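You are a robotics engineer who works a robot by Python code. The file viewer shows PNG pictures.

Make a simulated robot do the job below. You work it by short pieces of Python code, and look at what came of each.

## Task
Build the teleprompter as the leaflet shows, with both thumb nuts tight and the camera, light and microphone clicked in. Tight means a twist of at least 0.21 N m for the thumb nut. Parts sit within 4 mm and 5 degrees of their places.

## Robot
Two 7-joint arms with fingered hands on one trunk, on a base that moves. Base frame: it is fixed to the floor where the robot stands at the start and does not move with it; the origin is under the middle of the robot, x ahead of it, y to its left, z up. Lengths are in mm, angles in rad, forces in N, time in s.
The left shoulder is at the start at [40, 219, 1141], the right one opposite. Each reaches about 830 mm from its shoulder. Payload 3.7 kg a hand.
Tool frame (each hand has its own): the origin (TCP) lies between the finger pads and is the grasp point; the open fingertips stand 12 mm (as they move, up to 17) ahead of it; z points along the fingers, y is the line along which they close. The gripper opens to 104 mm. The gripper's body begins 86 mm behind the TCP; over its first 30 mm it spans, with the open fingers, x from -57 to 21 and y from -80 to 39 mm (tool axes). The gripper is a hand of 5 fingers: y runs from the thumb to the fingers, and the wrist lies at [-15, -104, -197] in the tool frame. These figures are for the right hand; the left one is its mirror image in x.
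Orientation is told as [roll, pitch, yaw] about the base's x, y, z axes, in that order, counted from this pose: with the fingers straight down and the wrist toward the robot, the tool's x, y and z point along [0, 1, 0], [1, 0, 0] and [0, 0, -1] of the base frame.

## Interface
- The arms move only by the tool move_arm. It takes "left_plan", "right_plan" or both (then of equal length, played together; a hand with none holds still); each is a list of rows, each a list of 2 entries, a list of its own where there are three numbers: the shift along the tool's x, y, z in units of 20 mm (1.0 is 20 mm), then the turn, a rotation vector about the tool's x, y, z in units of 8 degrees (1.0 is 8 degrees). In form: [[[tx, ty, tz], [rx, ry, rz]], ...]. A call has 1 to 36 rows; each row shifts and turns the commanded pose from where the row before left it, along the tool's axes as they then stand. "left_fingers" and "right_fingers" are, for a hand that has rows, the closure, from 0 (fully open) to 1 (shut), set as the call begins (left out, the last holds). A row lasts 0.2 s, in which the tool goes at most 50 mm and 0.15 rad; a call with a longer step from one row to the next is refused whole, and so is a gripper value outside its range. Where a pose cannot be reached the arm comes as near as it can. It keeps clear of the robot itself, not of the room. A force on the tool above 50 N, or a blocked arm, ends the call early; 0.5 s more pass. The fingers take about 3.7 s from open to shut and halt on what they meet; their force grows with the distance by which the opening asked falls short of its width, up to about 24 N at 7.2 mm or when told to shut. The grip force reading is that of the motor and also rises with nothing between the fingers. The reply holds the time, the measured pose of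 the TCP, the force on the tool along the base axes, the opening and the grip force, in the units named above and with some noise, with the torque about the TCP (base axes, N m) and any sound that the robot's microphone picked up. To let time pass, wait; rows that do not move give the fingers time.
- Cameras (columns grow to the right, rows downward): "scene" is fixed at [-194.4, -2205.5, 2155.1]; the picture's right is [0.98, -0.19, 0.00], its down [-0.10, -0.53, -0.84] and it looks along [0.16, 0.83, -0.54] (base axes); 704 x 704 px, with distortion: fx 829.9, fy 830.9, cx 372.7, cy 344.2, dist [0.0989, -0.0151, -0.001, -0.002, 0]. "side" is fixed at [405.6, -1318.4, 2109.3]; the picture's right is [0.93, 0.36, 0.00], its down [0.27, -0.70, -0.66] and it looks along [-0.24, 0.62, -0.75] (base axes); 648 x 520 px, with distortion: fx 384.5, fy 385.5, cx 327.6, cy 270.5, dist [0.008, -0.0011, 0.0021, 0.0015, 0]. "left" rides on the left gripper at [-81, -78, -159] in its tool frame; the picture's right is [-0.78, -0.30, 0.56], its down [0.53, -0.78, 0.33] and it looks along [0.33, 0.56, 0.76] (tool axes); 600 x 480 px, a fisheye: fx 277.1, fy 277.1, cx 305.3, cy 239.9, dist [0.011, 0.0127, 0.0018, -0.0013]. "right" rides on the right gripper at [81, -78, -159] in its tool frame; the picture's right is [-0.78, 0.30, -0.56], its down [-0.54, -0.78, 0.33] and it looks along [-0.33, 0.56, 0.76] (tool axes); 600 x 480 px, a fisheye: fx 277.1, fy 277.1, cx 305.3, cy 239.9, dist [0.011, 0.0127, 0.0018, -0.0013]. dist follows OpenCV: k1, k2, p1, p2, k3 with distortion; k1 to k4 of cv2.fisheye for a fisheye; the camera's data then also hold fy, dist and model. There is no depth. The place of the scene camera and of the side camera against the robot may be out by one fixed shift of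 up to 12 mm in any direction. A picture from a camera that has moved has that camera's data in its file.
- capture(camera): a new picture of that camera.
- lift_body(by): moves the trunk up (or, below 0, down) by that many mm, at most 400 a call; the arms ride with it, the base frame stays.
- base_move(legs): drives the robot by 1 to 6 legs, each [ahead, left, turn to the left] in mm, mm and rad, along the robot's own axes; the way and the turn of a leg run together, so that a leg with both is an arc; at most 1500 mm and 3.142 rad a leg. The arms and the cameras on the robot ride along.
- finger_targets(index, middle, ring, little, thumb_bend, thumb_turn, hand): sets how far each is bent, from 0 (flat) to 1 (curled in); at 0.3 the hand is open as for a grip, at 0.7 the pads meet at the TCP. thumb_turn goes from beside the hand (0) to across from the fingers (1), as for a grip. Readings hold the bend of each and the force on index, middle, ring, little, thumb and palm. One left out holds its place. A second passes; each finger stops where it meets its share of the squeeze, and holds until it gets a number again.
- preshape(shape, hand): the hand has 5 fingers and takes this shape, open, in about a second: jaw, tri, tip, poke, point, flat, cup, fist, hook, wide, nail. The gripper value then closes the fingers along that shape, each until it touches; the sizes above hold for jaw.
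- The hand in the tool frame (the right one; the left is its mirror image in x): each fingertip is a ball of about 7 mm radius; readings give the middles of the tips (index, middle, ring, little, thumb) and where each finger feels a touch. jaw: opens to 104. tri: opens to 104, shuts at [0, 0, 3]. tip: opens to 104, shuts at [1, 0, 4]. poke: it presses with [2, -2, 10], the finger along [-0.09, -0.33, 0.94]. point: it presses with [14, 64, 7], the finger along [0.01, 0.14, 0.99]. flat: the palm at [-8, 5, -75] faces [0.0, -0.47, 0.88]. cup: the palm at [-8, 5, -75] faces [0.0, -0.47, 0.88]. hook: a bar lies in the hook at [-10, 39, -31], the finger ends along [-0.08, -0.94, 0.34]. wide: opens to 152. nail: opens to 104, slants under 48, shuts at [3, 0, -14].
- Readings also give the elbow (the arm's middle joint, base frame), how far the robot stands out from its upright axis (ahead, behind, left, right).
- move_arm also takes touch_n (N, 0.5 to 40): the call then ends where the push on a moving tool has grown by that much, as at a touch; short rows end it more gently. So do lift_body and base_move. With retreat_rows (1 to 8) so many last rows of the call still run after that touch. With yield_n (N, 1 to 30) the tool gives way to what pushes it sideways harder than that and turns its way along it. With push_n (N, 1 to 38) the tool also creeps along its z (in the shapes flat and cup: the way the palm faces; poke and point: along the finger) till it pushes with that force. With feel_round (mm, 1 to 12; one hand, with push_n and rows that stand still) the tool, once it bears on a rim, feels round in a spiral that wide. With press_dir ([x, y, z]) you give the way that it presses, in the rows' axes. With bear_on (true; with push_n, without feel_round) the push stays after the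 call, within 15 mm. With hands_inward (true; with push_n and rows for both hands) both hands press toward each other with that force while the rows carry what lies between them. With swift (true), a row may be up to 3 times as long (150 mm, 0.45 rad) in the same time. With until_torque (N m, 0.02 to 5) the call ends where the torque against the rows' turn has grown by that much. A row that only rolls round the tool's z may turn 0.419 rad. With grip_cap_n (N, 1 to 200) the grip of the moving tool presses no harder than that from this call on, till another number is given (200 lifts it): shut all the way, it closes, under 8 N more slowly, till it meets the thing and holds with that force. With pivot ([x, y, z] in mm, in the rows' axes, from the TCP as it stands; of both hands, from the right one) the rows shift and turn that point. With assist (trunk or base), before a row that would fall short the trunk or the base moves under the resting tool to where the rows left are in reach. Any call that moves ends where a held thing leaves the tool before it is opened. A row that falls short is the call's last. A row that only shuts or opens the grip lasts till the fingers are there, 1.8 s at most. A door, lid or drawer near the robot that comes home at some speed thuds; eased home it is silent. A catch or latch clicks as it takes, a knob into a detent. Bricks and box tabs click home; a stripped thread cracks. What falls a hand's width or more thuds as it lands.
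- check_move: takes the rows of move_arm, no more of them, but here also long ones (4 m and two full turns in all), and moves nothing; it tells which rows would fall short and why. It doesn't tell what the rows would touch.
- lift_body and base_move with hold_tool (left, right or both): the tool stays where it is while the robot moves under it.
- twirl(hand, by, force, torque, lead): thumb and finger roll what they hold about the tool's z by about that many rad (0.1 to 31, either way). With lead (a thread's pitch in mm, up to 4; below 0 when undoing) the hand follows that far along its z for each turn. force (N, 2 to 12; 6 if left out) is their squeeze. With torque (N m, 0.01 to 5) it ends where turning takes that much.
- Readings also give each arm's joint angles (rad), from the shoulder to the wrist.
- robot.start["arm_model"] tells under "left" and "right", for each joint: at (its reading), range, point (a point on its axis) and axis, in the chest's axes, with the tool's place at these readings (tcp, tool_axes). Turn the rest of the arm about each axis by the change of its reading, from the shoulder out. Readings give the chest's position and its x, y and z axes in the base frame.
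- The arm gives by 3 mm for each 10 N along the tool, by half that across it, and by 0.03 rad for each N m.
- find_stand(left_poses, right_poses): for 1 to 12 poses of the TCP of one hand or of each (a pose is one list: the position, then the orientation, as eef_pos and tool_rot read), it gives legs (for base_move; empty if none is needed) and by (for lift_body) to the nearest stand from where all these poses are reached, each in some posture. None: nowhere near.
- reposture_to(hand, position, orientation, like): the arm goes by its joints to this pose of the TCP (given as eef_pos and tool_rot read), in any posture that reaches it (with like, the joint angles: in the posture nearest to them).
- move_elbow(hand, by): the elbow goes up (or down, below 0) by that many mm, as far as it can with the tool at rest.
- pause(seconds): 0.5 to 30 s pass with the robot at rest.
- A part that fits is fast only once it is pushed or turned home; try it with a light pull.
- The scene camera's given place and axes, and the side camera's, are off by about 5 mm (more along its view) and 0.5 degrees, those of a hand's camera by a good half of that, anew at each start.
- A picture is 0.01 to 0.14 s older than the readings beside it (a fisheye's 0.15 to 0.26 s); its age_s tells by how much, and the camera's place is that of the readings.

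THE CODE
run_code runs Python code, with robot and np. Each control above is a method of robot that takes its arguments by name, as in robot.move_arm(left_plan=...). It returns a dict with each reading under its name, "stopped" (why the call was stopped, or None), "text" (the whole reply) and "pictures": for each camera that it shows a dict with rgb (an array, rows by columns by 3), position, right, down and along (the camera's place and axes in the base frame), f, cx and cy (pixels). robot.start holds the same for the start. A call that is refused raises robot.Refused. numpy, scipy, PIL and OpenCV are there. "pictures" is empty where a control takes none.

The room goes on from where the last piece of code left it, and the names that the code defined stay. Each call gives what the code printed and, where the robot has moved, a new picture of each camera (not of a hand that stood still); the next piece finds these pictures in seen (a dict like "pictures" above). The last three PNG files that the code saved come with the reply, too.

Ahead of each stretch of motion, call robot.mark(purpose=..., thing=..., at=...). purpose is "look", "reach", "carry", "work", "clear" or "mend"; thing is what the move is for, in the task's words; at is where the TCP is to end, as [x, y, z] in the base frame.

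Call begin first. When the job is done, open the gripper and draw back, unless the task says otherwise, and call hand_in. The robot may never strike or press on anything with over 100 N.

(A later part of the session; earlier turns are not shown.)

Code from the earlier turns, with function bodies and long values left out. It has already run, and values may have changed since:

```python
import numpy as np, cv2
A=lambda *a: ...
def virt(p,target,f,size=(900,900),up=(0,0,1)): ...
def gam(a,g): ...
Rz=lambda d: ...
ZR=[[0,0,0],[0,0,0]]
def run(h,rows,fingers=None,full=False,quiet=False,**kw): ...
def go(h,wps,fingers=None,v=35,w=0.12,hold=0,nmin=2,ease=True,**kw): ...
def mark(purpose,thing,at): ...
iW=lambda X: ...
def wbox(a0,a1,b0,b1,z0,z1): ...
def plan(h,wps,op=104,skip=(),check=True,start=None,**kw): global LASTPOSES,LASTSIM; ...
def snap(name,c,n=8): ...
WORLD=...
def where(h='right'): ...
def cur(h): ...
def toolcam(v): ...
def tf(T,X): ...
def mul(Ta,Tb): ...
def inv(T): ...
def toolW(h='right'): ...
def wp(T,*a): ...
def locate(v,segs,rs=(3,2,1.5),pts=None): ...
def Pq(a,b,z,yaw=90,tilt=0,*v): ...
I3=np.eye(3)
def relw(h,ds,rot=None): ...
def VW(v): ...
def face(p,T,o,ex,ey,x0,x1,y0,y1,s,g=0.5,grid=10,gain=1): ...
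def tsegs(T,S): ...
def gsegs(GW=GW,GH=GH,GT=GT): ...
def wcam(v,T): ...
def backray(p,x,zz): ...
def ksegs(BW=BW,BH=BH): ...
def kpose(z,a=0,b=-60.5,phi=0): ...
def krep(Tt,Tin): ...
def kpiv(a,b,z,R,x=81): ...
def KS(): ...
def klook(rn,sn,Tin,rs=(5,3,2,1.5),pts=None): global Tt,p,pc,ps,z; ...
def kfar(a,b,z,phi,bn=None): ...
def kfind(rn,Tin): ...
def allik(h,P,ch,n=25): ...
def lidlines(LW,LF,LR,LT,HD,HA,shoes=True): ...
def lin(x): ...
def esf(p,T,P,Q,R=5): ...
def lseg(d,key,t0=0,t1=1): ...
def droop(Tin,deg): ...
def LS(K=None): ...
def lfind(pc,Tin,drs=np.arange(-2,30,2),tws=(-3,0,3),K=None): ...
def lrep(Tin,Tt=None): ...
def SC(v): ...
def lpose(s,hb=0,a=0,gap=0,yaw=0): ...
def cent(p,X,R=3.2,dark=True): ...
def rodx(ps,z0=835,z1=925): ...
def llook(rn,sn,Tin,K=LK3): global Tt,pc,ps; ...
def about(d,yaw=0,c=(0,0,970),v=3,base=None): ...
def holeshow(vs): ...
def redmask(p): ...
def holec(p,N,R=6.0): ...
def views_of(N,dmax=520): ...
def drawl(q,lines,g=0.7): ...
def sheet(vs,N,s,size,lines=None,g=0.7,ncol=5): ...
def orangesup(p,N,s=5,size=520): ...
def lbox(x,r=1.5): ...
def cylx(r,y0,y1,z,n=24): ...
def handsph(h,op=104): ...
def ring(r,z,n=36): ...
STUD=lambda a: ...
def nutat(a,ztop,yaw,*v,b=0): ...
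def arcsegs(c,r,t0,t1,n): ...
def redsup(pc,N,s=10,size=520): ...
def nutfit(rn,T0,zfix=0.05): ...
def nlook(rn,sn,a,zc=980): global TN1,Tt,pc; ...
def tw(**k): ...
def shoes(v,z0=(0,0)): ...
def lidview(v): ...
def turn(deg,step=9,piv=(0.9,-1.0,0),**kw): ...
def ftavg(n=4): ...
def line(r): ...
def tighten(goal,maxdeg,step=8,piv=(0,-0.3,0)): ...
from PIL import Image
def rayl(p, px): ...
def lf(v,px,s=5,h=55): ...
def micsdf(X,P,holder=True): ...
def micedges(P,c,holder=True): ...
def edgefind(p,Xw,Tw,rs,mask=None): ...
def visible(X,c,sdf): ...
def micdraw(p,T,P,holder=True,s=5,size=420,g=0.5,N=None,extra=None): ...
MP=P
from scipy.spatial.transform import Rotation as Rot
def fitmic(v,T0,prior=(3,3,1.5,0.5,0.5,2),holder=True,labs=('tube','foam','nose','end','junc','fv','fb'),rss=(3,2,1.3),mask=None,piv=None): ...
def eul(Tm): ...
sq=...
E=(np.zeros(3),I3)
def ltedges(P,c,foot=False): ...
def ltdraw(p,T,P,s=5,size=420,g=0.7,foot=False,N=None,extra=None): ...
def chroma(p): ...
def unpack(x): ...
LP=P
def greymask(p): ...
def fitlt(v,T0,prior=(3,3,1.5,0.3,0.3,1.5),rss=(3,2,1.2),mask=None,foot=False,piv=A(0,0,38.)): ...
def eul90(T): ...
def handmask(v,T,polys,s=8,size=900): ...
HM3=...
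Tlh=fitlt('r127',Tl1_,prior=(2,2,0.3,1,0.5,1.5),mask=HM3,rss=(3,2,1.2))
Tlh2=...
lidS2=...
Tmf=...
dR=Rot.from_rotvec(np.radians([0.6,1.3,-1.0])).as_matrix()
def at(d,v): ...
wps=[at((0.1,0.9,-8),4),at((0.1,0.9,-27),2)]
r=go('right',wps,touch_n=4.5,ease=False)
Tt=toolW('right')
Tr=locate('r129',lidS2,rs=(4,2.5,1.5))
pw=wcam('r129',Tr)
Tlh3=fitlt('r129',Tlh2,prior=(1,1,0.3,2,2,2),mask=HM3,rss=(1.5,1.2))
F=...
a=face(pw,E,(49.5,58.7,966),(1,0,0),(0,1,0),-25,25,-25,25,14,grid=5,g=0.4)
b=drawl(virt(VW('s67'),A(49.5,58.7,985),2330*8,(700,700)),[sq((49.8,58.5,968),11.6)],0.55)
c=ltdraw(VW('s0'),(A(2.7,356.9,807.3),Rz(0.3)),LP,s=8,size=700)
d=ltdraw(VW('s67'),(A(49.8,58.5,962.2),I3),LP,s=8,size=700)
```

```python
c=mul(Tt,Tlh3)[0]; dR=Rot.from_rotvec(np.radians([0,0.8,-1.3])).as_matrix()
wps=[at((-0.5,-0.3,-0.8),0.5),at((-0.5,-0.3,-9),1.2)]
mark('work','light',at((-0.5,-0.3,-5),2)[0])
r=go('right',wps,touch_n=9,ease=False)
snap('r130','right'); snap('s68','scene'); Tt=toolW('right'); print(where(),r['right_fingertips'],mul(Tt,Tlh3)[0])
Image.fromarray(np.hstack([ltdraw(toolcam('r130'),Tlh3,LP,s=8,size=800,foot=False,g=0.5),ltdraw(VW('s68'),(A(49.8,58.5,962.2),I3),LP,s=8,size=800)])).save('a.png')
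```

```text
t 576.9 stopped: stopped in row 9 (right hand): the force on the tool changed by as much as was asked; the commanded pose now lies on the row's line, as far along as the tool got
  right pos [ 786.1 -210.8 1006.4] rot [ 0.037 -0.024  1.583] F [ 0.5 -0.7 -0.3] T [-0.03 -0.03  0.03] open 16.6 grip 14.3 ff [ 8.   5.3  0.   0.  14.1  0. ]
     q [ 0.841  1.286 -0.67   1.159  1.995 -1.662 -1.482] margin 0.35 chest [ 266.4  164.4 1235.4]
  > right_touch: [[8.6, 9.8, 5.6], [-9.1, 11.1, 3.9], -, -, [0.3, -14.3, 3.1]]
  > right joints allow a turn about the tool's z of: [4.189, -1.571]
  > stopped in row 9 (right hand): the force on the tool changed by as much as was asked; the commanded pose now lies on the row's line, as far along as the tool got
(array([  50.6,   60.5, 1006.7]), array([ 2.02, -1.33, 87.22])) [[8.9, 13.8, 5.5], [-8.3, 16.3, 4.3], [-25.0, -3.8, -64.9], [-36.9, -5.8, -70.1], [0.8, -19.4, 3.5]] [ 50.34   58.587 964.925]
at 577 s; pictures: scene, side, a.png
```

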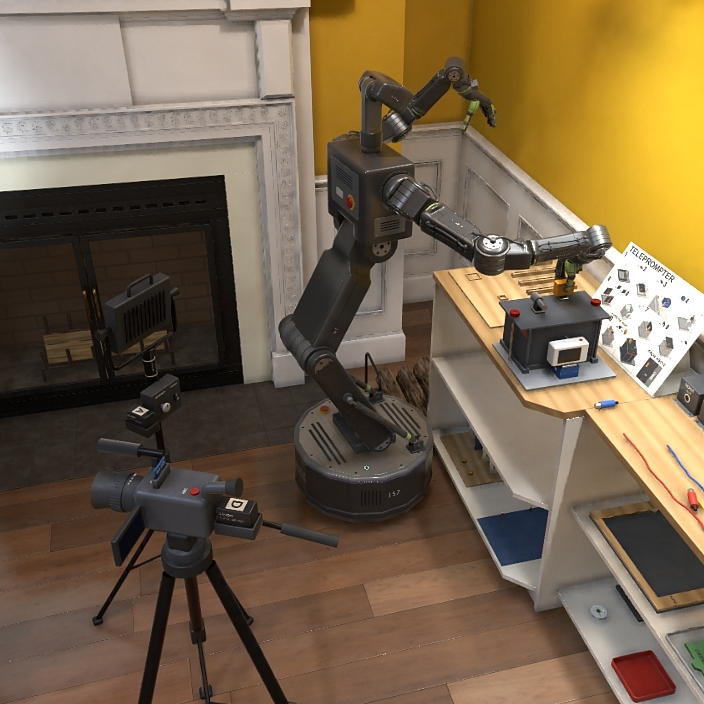

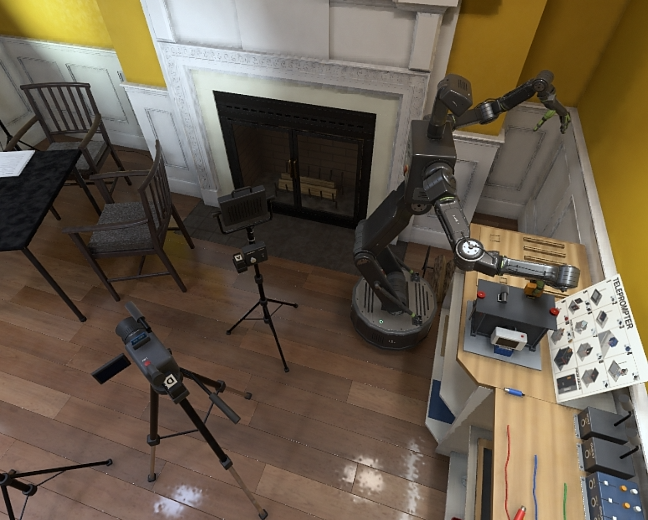

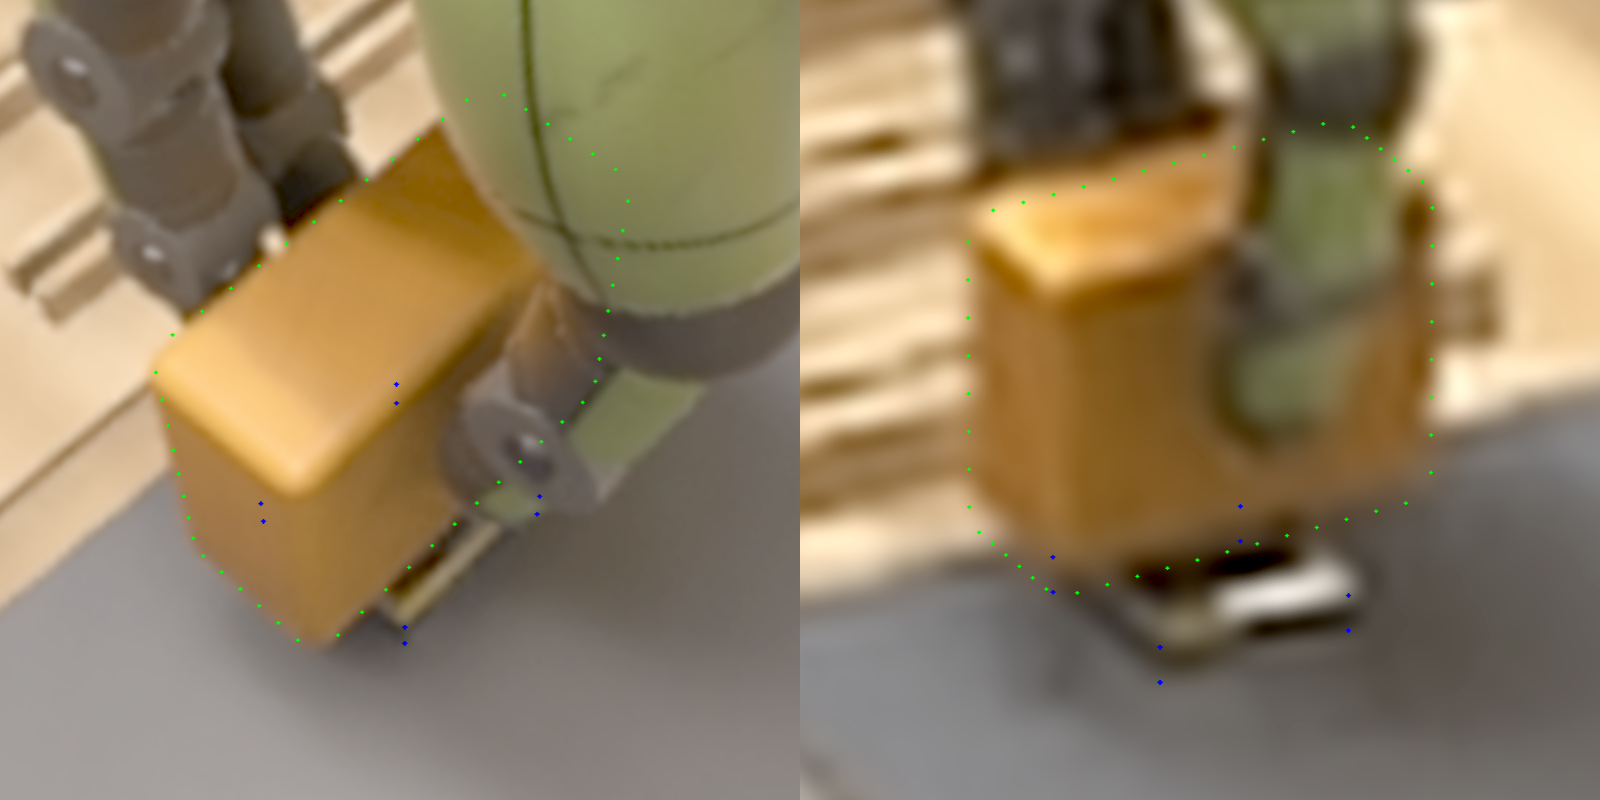

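```python
pd=(Tt[1].T@A(0,0,-1.)).round(4).tolist()
r=run('right',[ZR]*8,1.0,push_n=13,press_dir=pd,grip_cap_n=18)
snap('r131','right'); snap('s69','scene'); Tt=toolW('right'); print(where(),r['right_fingertips'],mul(Tt,Tlh3)[0])
Image.fromarray(np.hstack([ltdraw(toolcam('r131'),Tlh3,LP,s=8,size=800,foot=False,g=0.5),ltdraw(VW('s69'),(A(49.8,58.5,962.2),I3),LP,s=8,size=800)])).save('a.png')
```

```text
t 578.6 stopped: None
  right pos [ 787.7 -210.5 1000.8] rot [ 0.028 -0.028  1.581] F [ 0.7 -1.1 13.5] T [-0.08  0.03  0.  ] open 16.8 grip 18.0 ff [11.6  6.9  0.   0.  20.   0. ]
     q [ 0.827  1.283 -0.668  1.152  1.997 -1.648 -1.496] margin 0.36 chest [ 265.6  165.3 1235.7]
  > left_mean force: [-0.02, 0.04, 0.1]
  > right_mean force: [0.3, -1.02, 8.61]
  > right_touch: [[8.4, 8.4, 3.7], [-8.8, 9.5, 3.3], -, -, [1.1, -13.9, 3.5]]
  > right joints allow a turn about the tool's z of: [4.189, -1.571]
  > heard: snap
(array([ 50.9,  60.9, 994.8]), array([ 1.66, -1.56, 87.14])) [[9.4, 14.3, 4.0], [-7.8, 14.7, 2.6], [-25.0, -3.8, -64.9], [-36.9, -5.8, -70.1], [0.8, -19.4, 3.5]] [ 50.88   59.119 953.083]
at 579 s; pictures: scene, right, side, a.png
```

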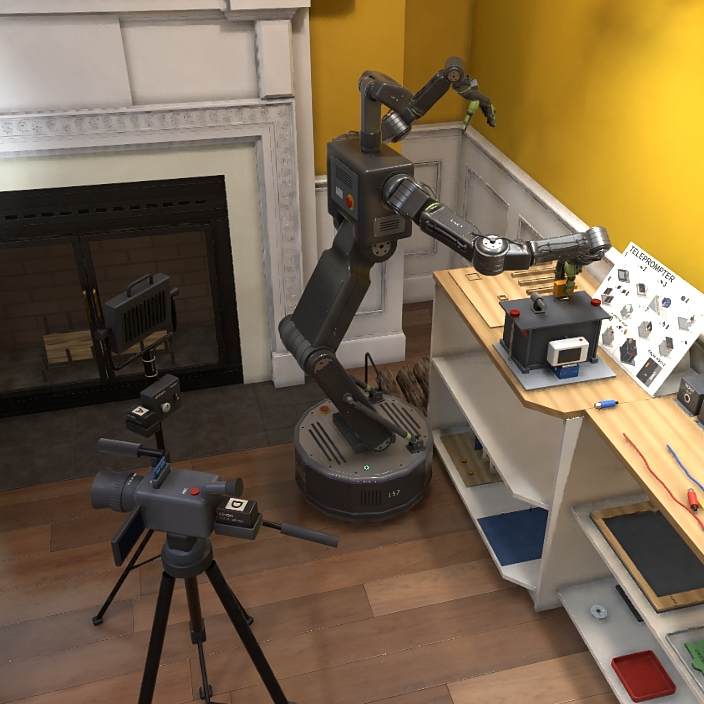

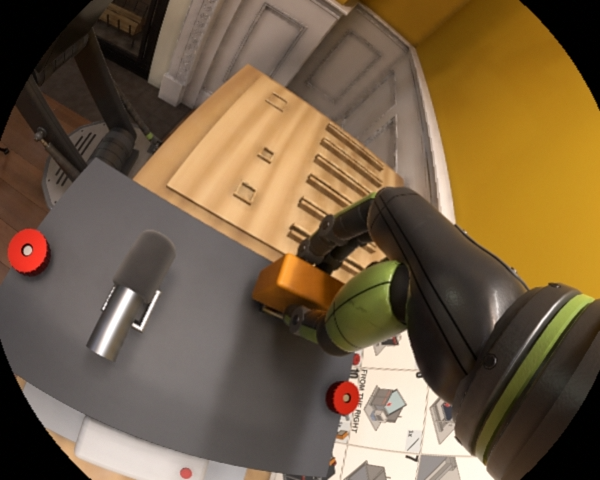

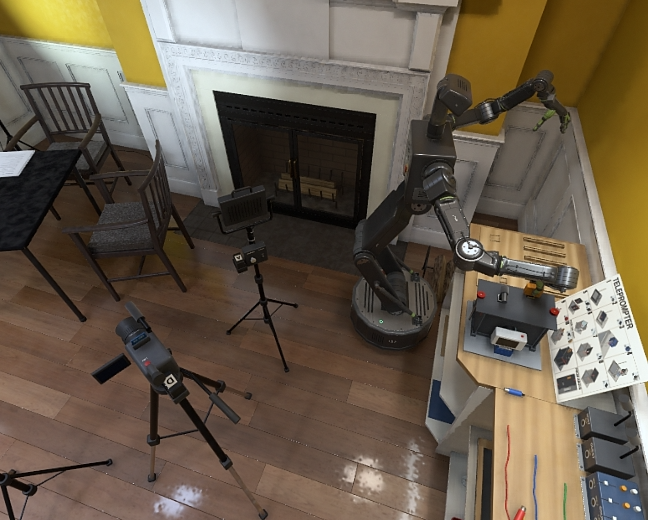

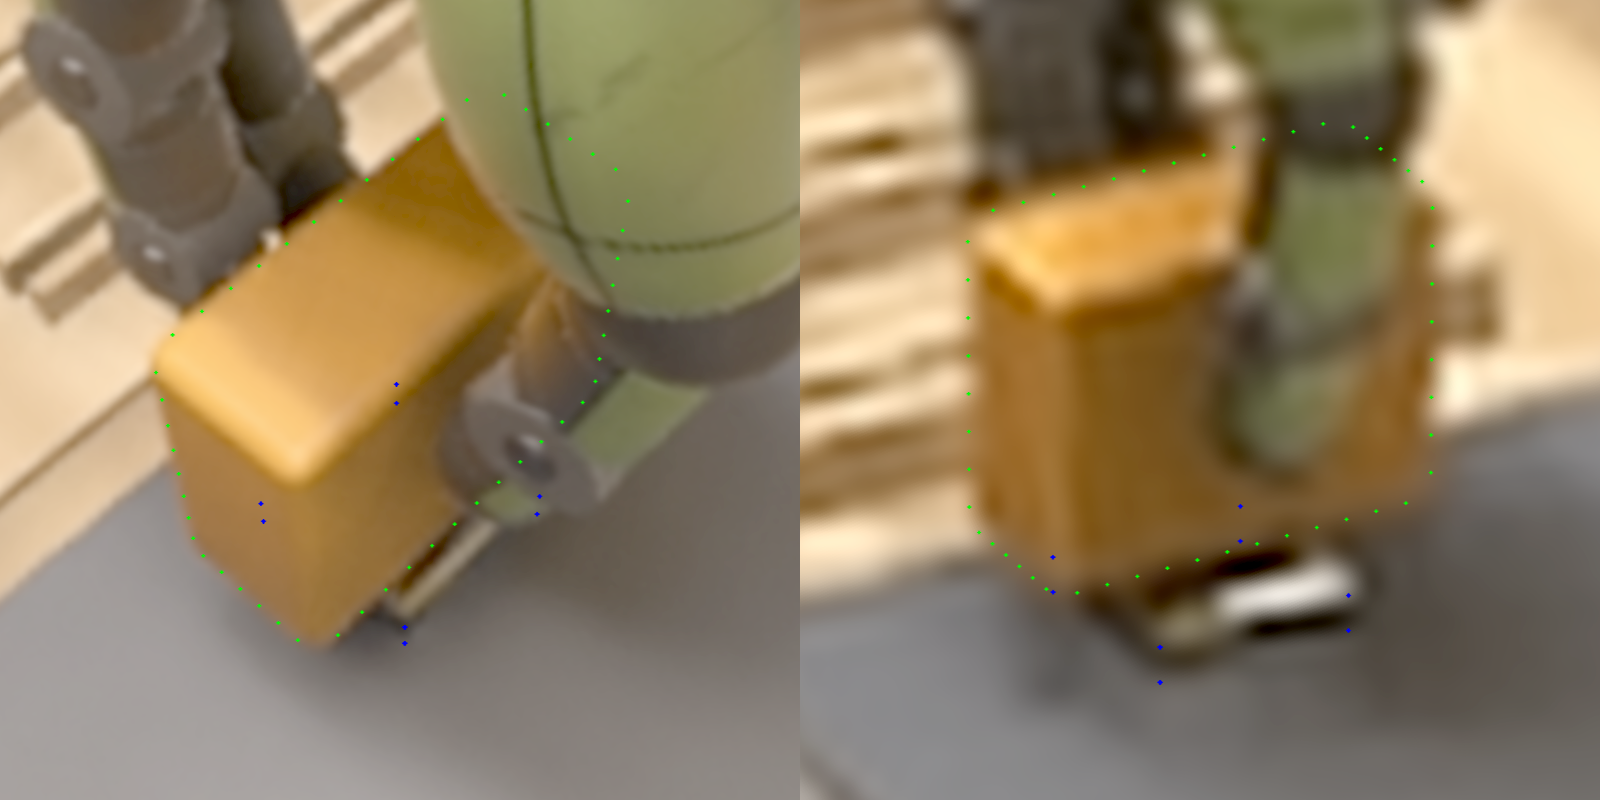

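```python
for i in range(2):
    q=robot.capture(camera='side'); print({k:v for k,v in q.items() if k in('t','right_eef_pos','right_contact_force','right_ft_torque')})
print(q['text'][:900]); print(robot.check_move(right_plan=[ZR])['text'][:600]); print(where())
```

```text
{}
{}
taken
every row is in reach
right fingertips at the last pose, as now bent (base frame): [[778.0, -197.0, 991.0], [795.0, -196.0, 991.0], [815.0, -216.0, 1058.0], [827.0, -218.0, 1063.0], [787.0, -230.0, 991.0]]
(array([ 50.9,  60.9, 994.8]), array([ 1.66, -1.56, 87.14]))
at 579 s; pictures: scene, side
```

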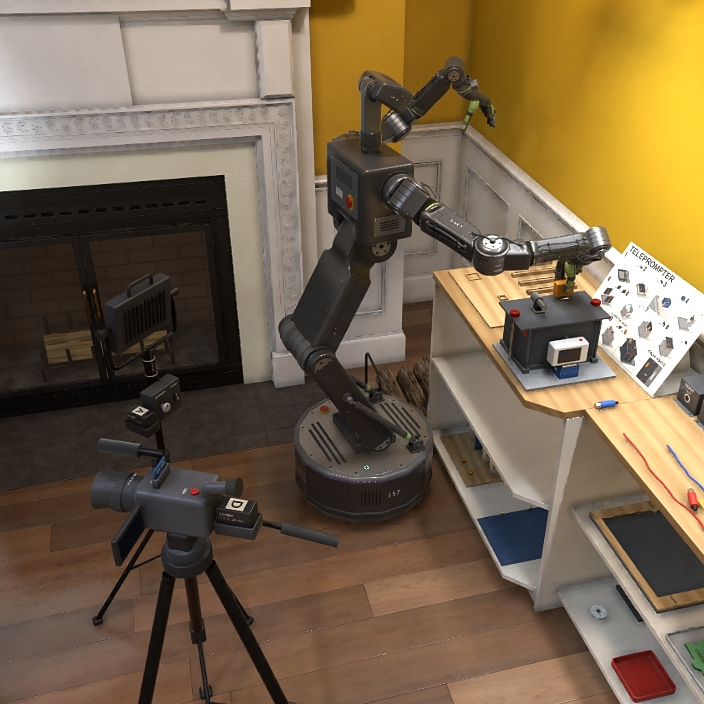

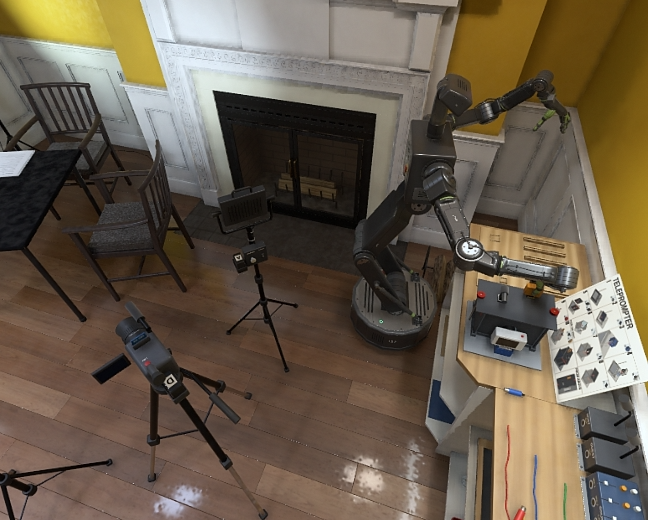

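```python
mark('work','light',cur('right')[0]+A(0,0,8.5))
r=go('right',relw('right',[(0,0,8.3,2.1)]),ease=False,hold=3)
fz=r['right_mean force'][2]
if fz>-2.0 and 'heard' not in r['text']:
    r=go('right',relw('right',[(0,0,min(2.0,0.5*(fz+3.2)),0.8)]),ease=False,hold=3)
snap('r132','right'); snap('s70','scene'); Tt=toolW('right'); print(where())
Image.fromarray(np.hstack([ltdraw(toolcam('r132'),Tlh3,LP,s=8,size=800,foot=False,g=0.5),ltdraw(VW('s70'),(A(49.8,58.5,962.2),I3),LP,s=8,size=800)])).save('a.png')
```

```text
t 580.1 stopped: None
  right pos [ 787.7 -210.  1001.7] rot [ 0.033 -0.023  1.584] F [1.9 0.9 2.3] T [-0.07 -0.04 -0.03] open 16.6 grip 18.2 ff [11.5  6.9  0.   0.1 17.8  0. ]
     q [ 0.829  1.285 -0.667  1.159  1.995 -1.655 -1.487] margin 0.35 chest [ 266.5  163.2 1234.8]
  > left_mean force: [-0.18, -0.33, -0.2]
  > right_mean force: [1.65, 0.16, 1.78]
  > right_touch: [[9.3, 9.2, 4.1], [-8.5, 11.4, 3.4], -, -, [0.9, -14.1, 2.2]]
  > right joints allow a turn about the tool's z of: [4.189, -1.571]
t 581.4 stopped: None
  right pos [ 787.9 -210.  1002.9] rot [ 0.035 -0.027  1.585] F [-1.5 -0.8 -5.4] T [-0.04 -0.01  0.03] open 16.3 grip 18.0 ff [10.6  6.3  0.1  0.  16.9  0. ]
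     q [ 0.834  1.279 -0.667  1.154  1.99  -1.662 -1.485] margin 0.35 chest [ 266.3  163.7 1234.4]
  > left_mean force: [0.03, 0.44, -0.09]
  > right_mean force: [-1.04, 0.25, -5.02]
  > right_touch: [[9.5, 10.0, 5.0], [-8.3, 10.7, 4.0], -, -, [1.1, -13.9, 3.0]]
  > right joints allow a turn about the tool's z of: [4.189, -1.571]
(array([  50.6,   60.8, 1004.6]), array([ 2.02, -1.47, 87.31]))
at 581 s; pictures: scene, side, a.png
```

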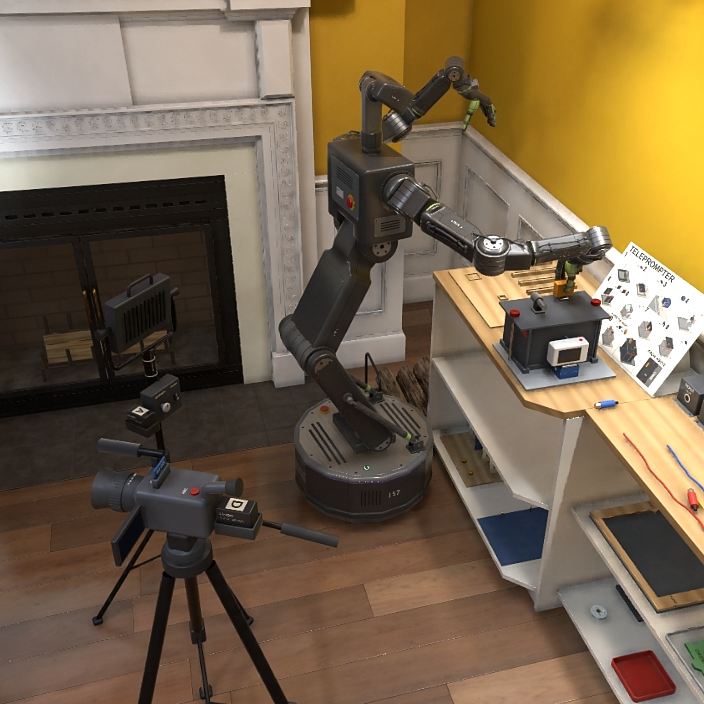

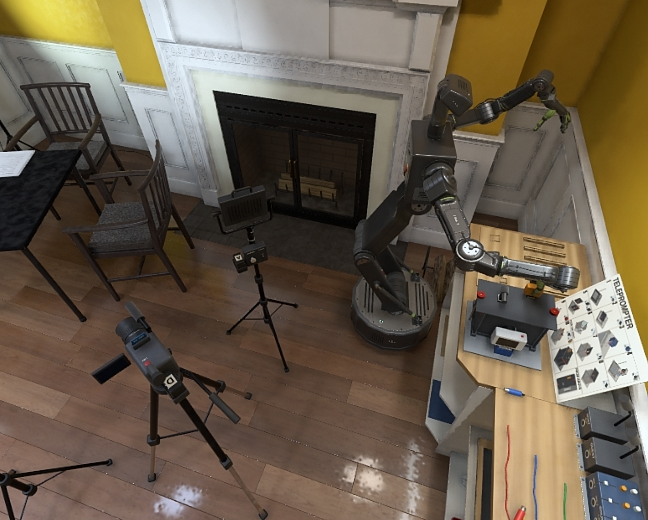

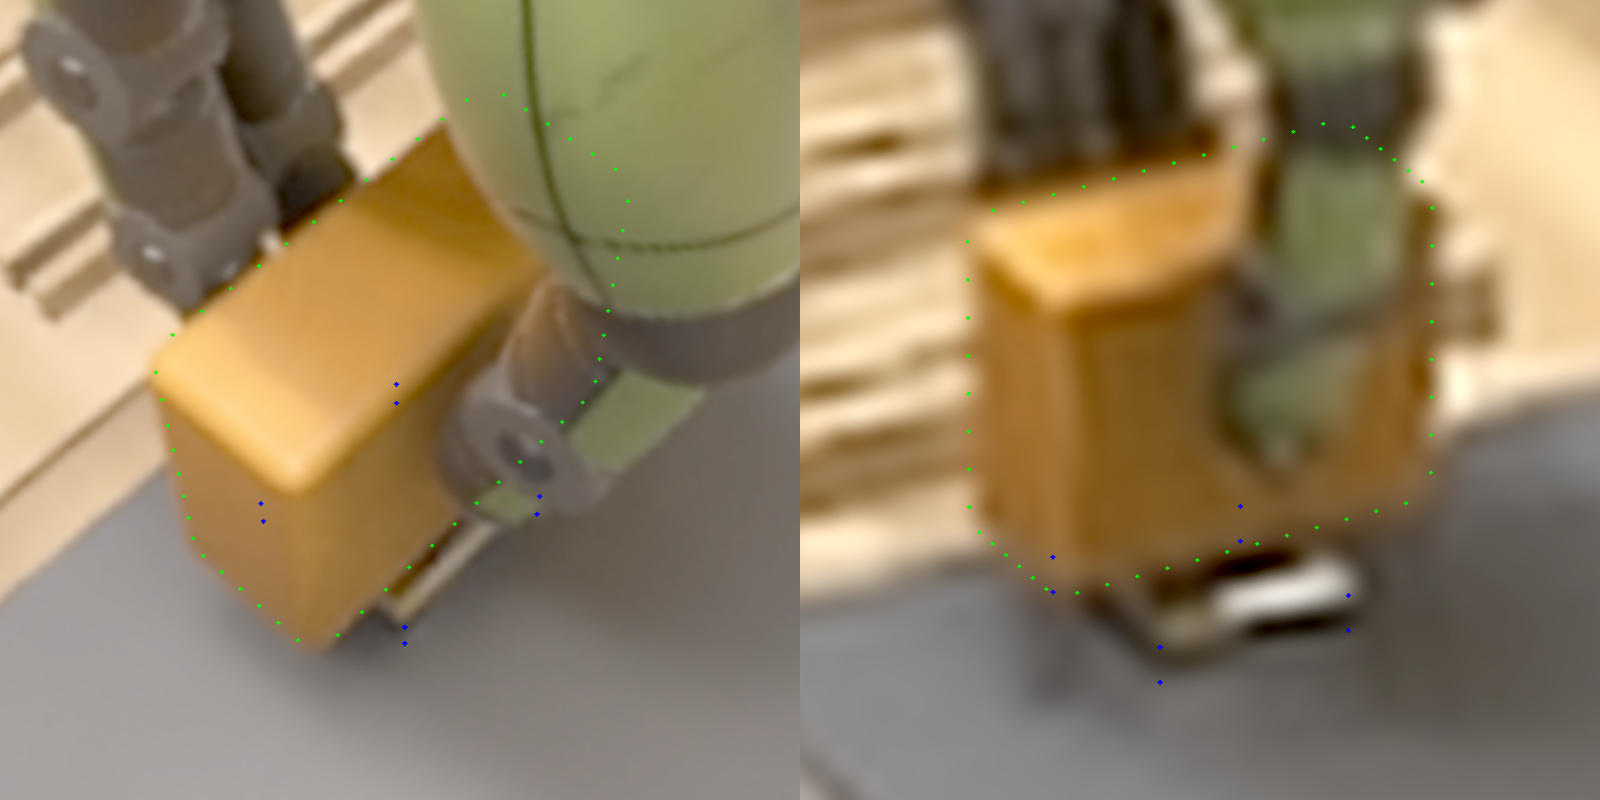

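```python
WORLD['light']=wbox(22,78,46,71,960,1021)
p,R_=toolW('right')
wps=[wp((p+A(0,0,48),R_),16),Pq(15,110,1100,78),Pq(-30,220,1110,62,0,25)]
rows=plan('right',wps,op=60); print(len(rows),LASTSIM); print(np.round([iW(p) for p,R in LASTPOSES]))
if LASTSIM[-1] and LASTSIM[2]>0.1:
    mark('clear','light',wps[-1][0])
    r=run('right',[ZR]*3,0.55,grip_cap_n=200)
    if r['right_opening']>36 and max(r['right_finger forces'])<1:
        r=go('right',wps,fingers=0.0,hold=2)
        snap('r133','right'); snap('s71','scene'); snap('d24','side'); snap('l13','left'); print(where())
        Image.fromarray(np.hstack([gam(virt(VW('s71'),A(0,-10,915),5000,(800,800))['rgb'],0.6),gam(virt(VW('d24'),A(0,-10,915),3400,(800,800))['rgb'],0.6)])).save('a.png')
        Image.fromarray(gam(VW('l13')['rgb'],0.8)).save('b.png')
```

```text
right rows 12 clear (15.9, 'light', 42, 0) ikerr 0.0 margin 0.28 q [ 0.9   1.6  -0.65  2.09  1.95 -1.18 -0.39]
check: every row is in reach
12 ((15.9, 'light', 42, 0), np.float64(6.572505559407623e-07), np.float64(0.2821806722040534), array([ 0.902,  1.598, -0.653,  2.094,  1.949, -1.176, -0.394]), True)
[[  51.   61. 1009.]
 [  51.   61. 1021.]
 [  51.   61. 1036.]
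 [  46.   67. 1054.]
 [  35.   83. 1074.]
 [  20.  105. 1092.]
 [   8.  128. 1101.]
 [  -2.  151. 1104.]
 [ -11.  174. 1106.]
 [ -21.  197. 1108.]
 [ -27.  214. 1109.]
 [ -30.  220. 1110.]]
t 584.6 stopped: None
  right pos [ 787.8 -209.6 1005.5] rot [ 0.035 -0.027  1.583] F [-0.6  0.8 -0.5] T [-0.02 -0.01  0.01] open 47.2 grip 0.0 ff [0.1 0.1 0.  0.  0.  0.1]
     q [ 0.838  1.279 -0.665  1.154  1.99  -1.663 -1.484] margin 0.34 chest [ 265.9  164.2 1234.4]
  > left_mean force: [0.1, -0.11, -0.08]
  > right_mean force: [-0.13, -0.3, -0.55]
  > right joints allow a turn about the tool's z of: [4.189, -1.571]
t 588.4 stopped: None
  right pos [ 696.5  -57.3 1110.3] rot [0.001 0.    1.141] F [-1.  -0.2  0.4] T [ 0.03  0.02 -0.02] open 102.1 grip 0.1 ff [0.  0.  0.1 0.  0.1 0.1]
     q [ 0.801  1.63  -0.564  2.103  1.974 -1.152 -0.407] margin 0.41 chest [ 265.9  165.  1233.9]
  > left_mean force: [0.05, -0.26, 0.14]
  > right_mean force: [0.2, 0.22, -0.19]
  > right joints allow a turn about the tool's z of: [1.571, -2.967]
(array([ -29.7,  220.1, 1110.1]), array([ 0.08,  0.07, 61.84]))
at 588 s; pictures: scene, right, side, a.png, b.png
```

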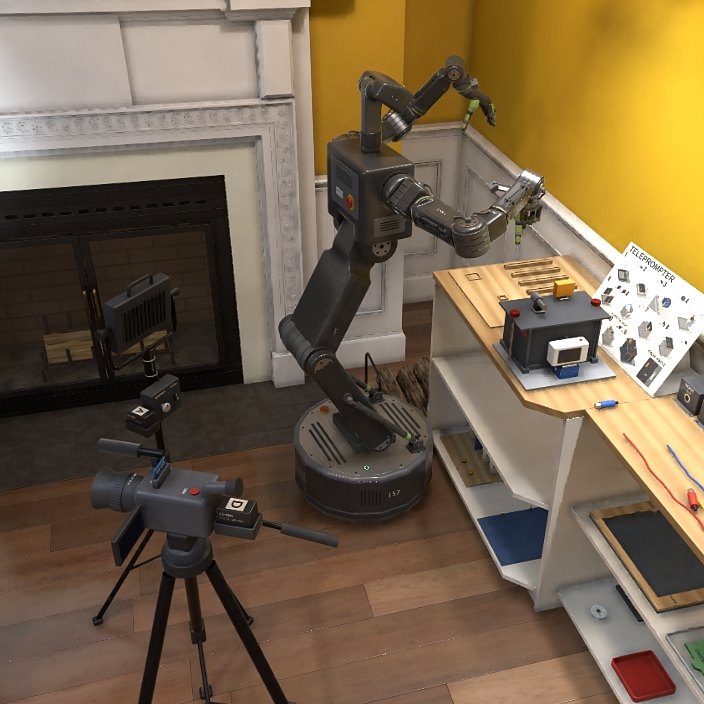

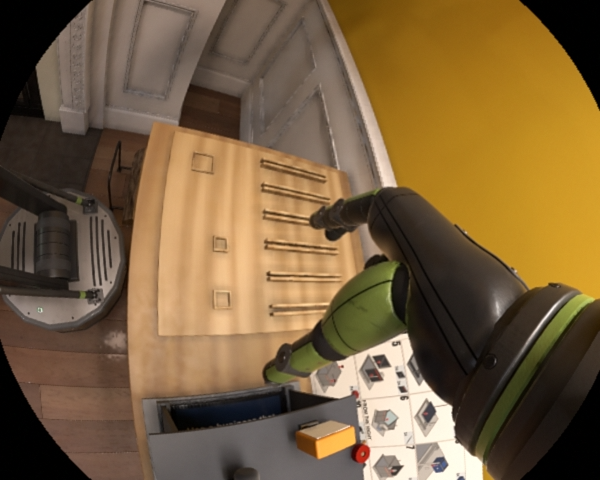

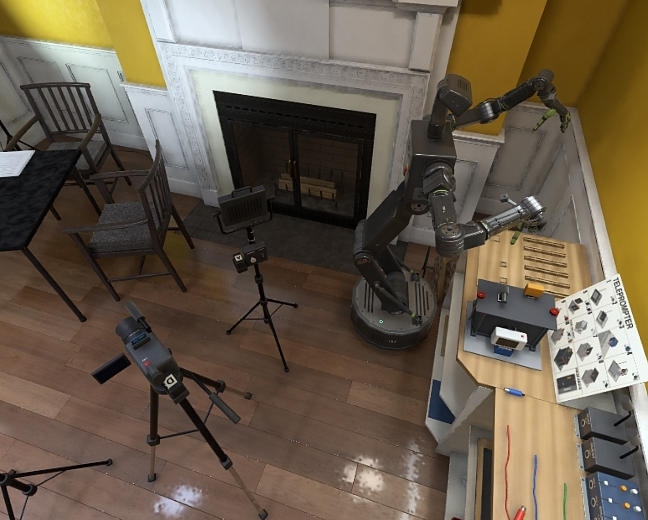

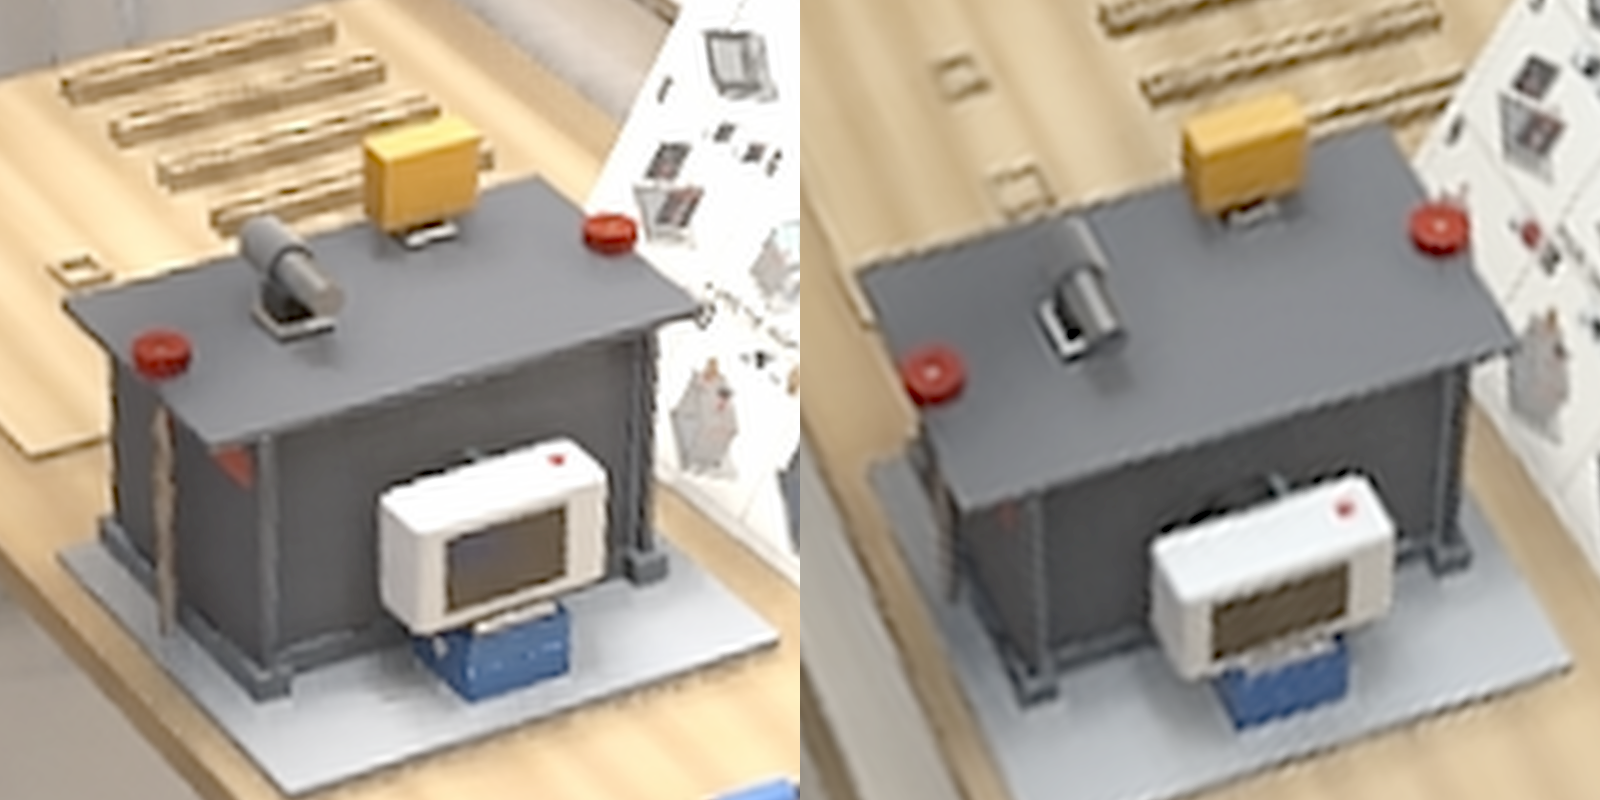

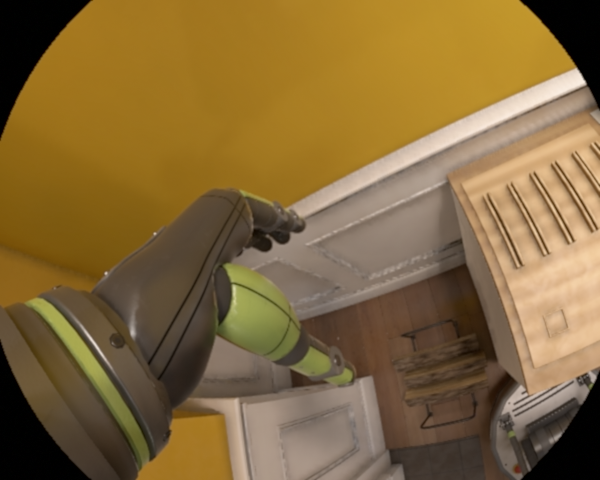

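```python
def dif(a,b):
    x=VW(a)['rgb'].astype(np.float32); y=VW(b)['rgb'].astype(np.float32); y*=np.median(x/np.maximum(y,1)); d=cv2.GaussianBlur(np.abs(x-y).max(2),(0,0),0.8)
    o=(y*0.55).clip(0,255); o[d>22]=o[d>22]*0.4+A(150,0,150); return o.astype(np.uint8)
a=dif('s0','s71'); b=dif('d0','d24'); b=np.vstack([b,np.zeros((704-520,648,3),np.uint8)])
Image.fromarray(np.hstack([a,b])).save('a.png')
ims=[ltdraw(VW('s71'),(A(49.8,58.5,962.2),I3),LP,s=5,size=500),micdraw(VW('s71'),(A(-50.3,8.5,962.6),I3),MP,holder=False,s=5,size=500,g=0.7),ltdraw(VW('r133'),(A(49.8,58.5,962.2),I3),LP,s=5,size=500)]
ims2=[gam(virt(VW(v),A(0,60,860),f,(500,500))['rgb'],0.45) for v,f in(('r119',480),('r121',520),('r133',750))]
Image.fromarray(np.vstack([np.hstack(ims),np.hstack(ims2)])).save('b.png')
q=[gam(virt(VW(v),A(0,-50,870),6000,(800,560))['rgb'],0.55) for v in('s38','s71')]
Image.fromarray(np.vstack([np.hstack(q),np.hstack([np.clip(128+2*(q[1].astype(int)-q[0]),0,255).astype(np.uint8),gam(virt(VW('s0'),A(0,-50,870),6000,(800,560))['rgb'],0.55)])])).save('c.png')
```

```text
at 588 s; pictures: a.png, b.png, c.png
```

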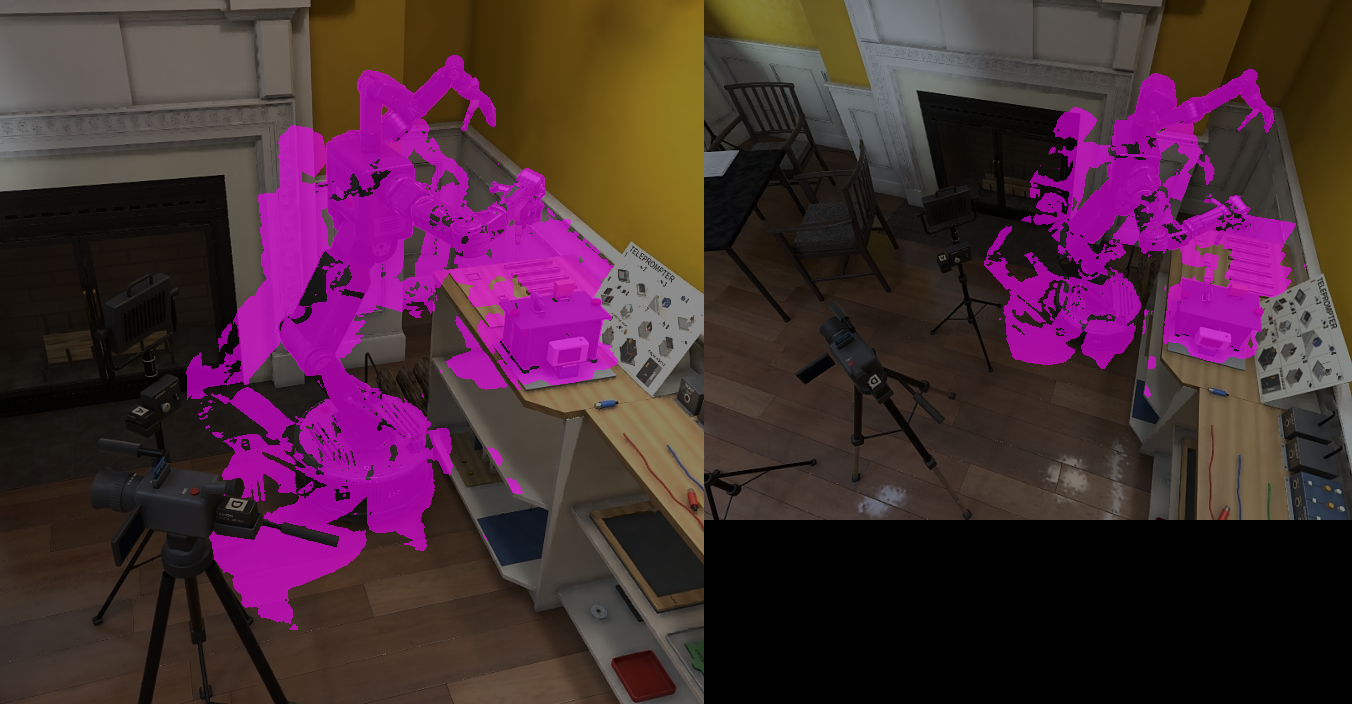

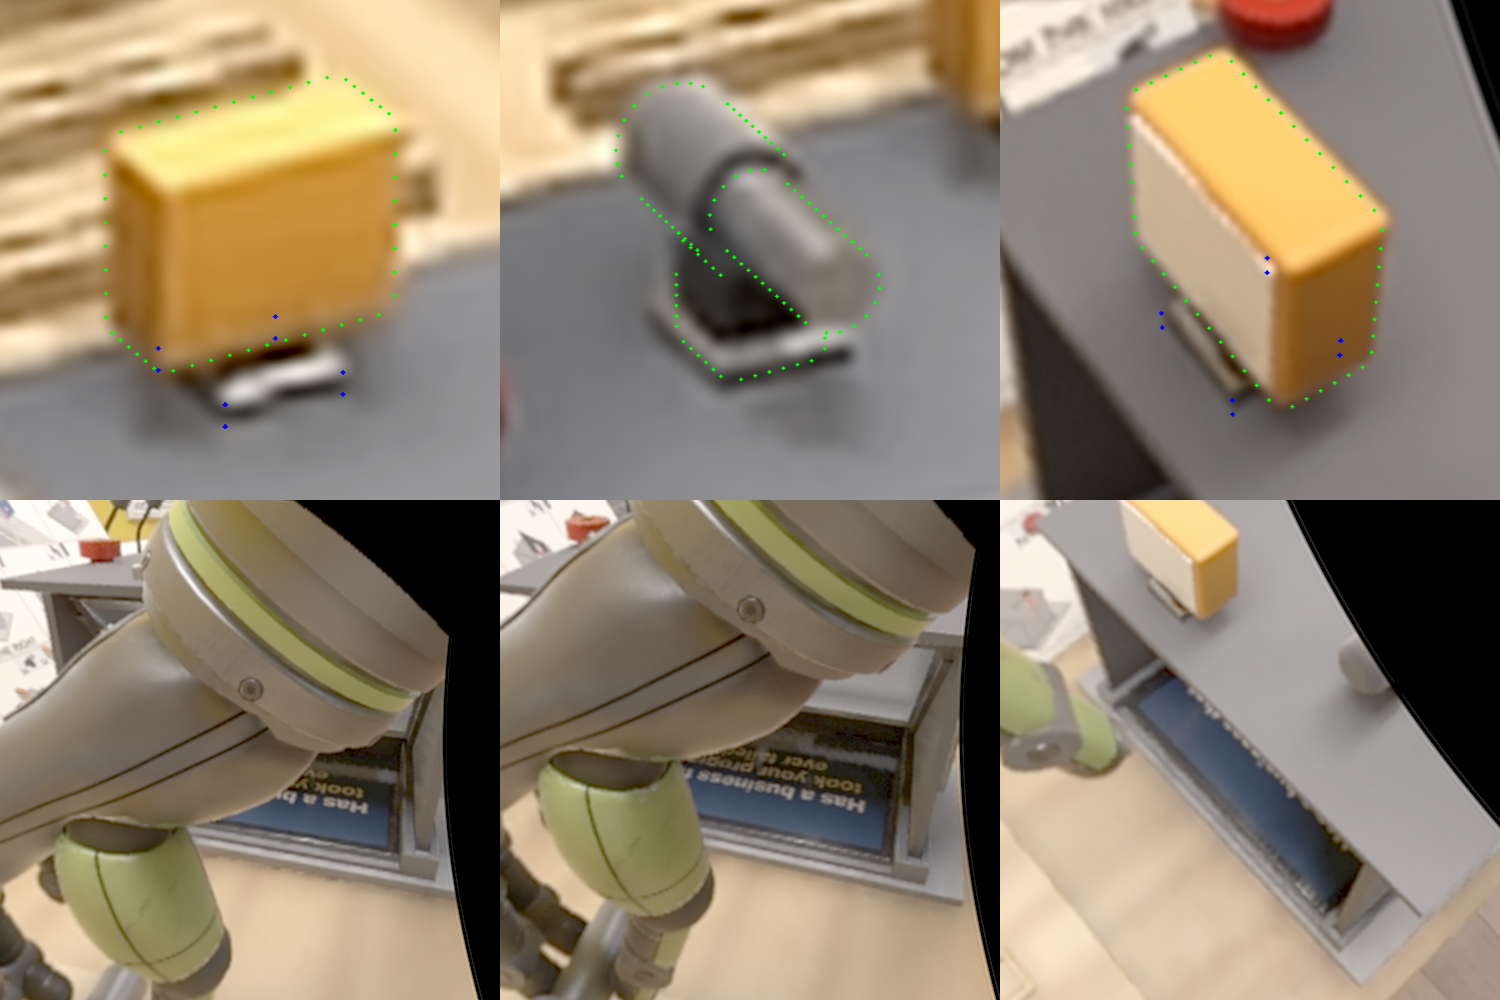

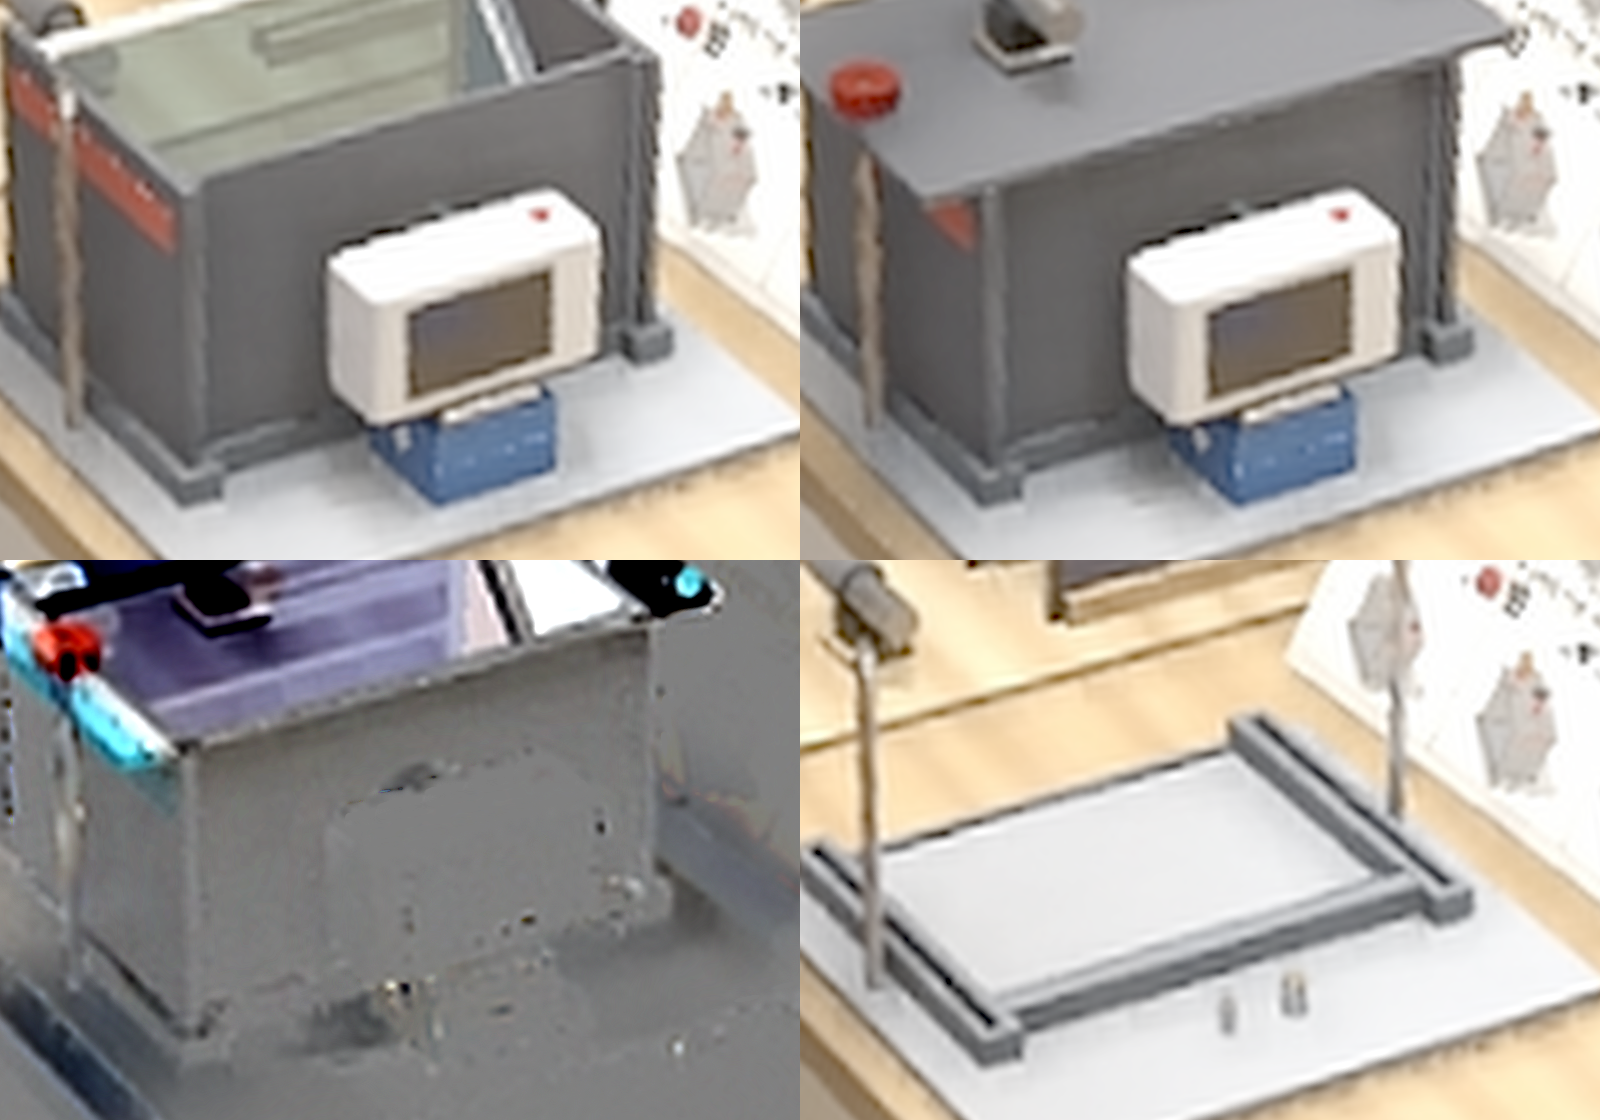

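Request:
hand_in()

```text
Handed in.
```

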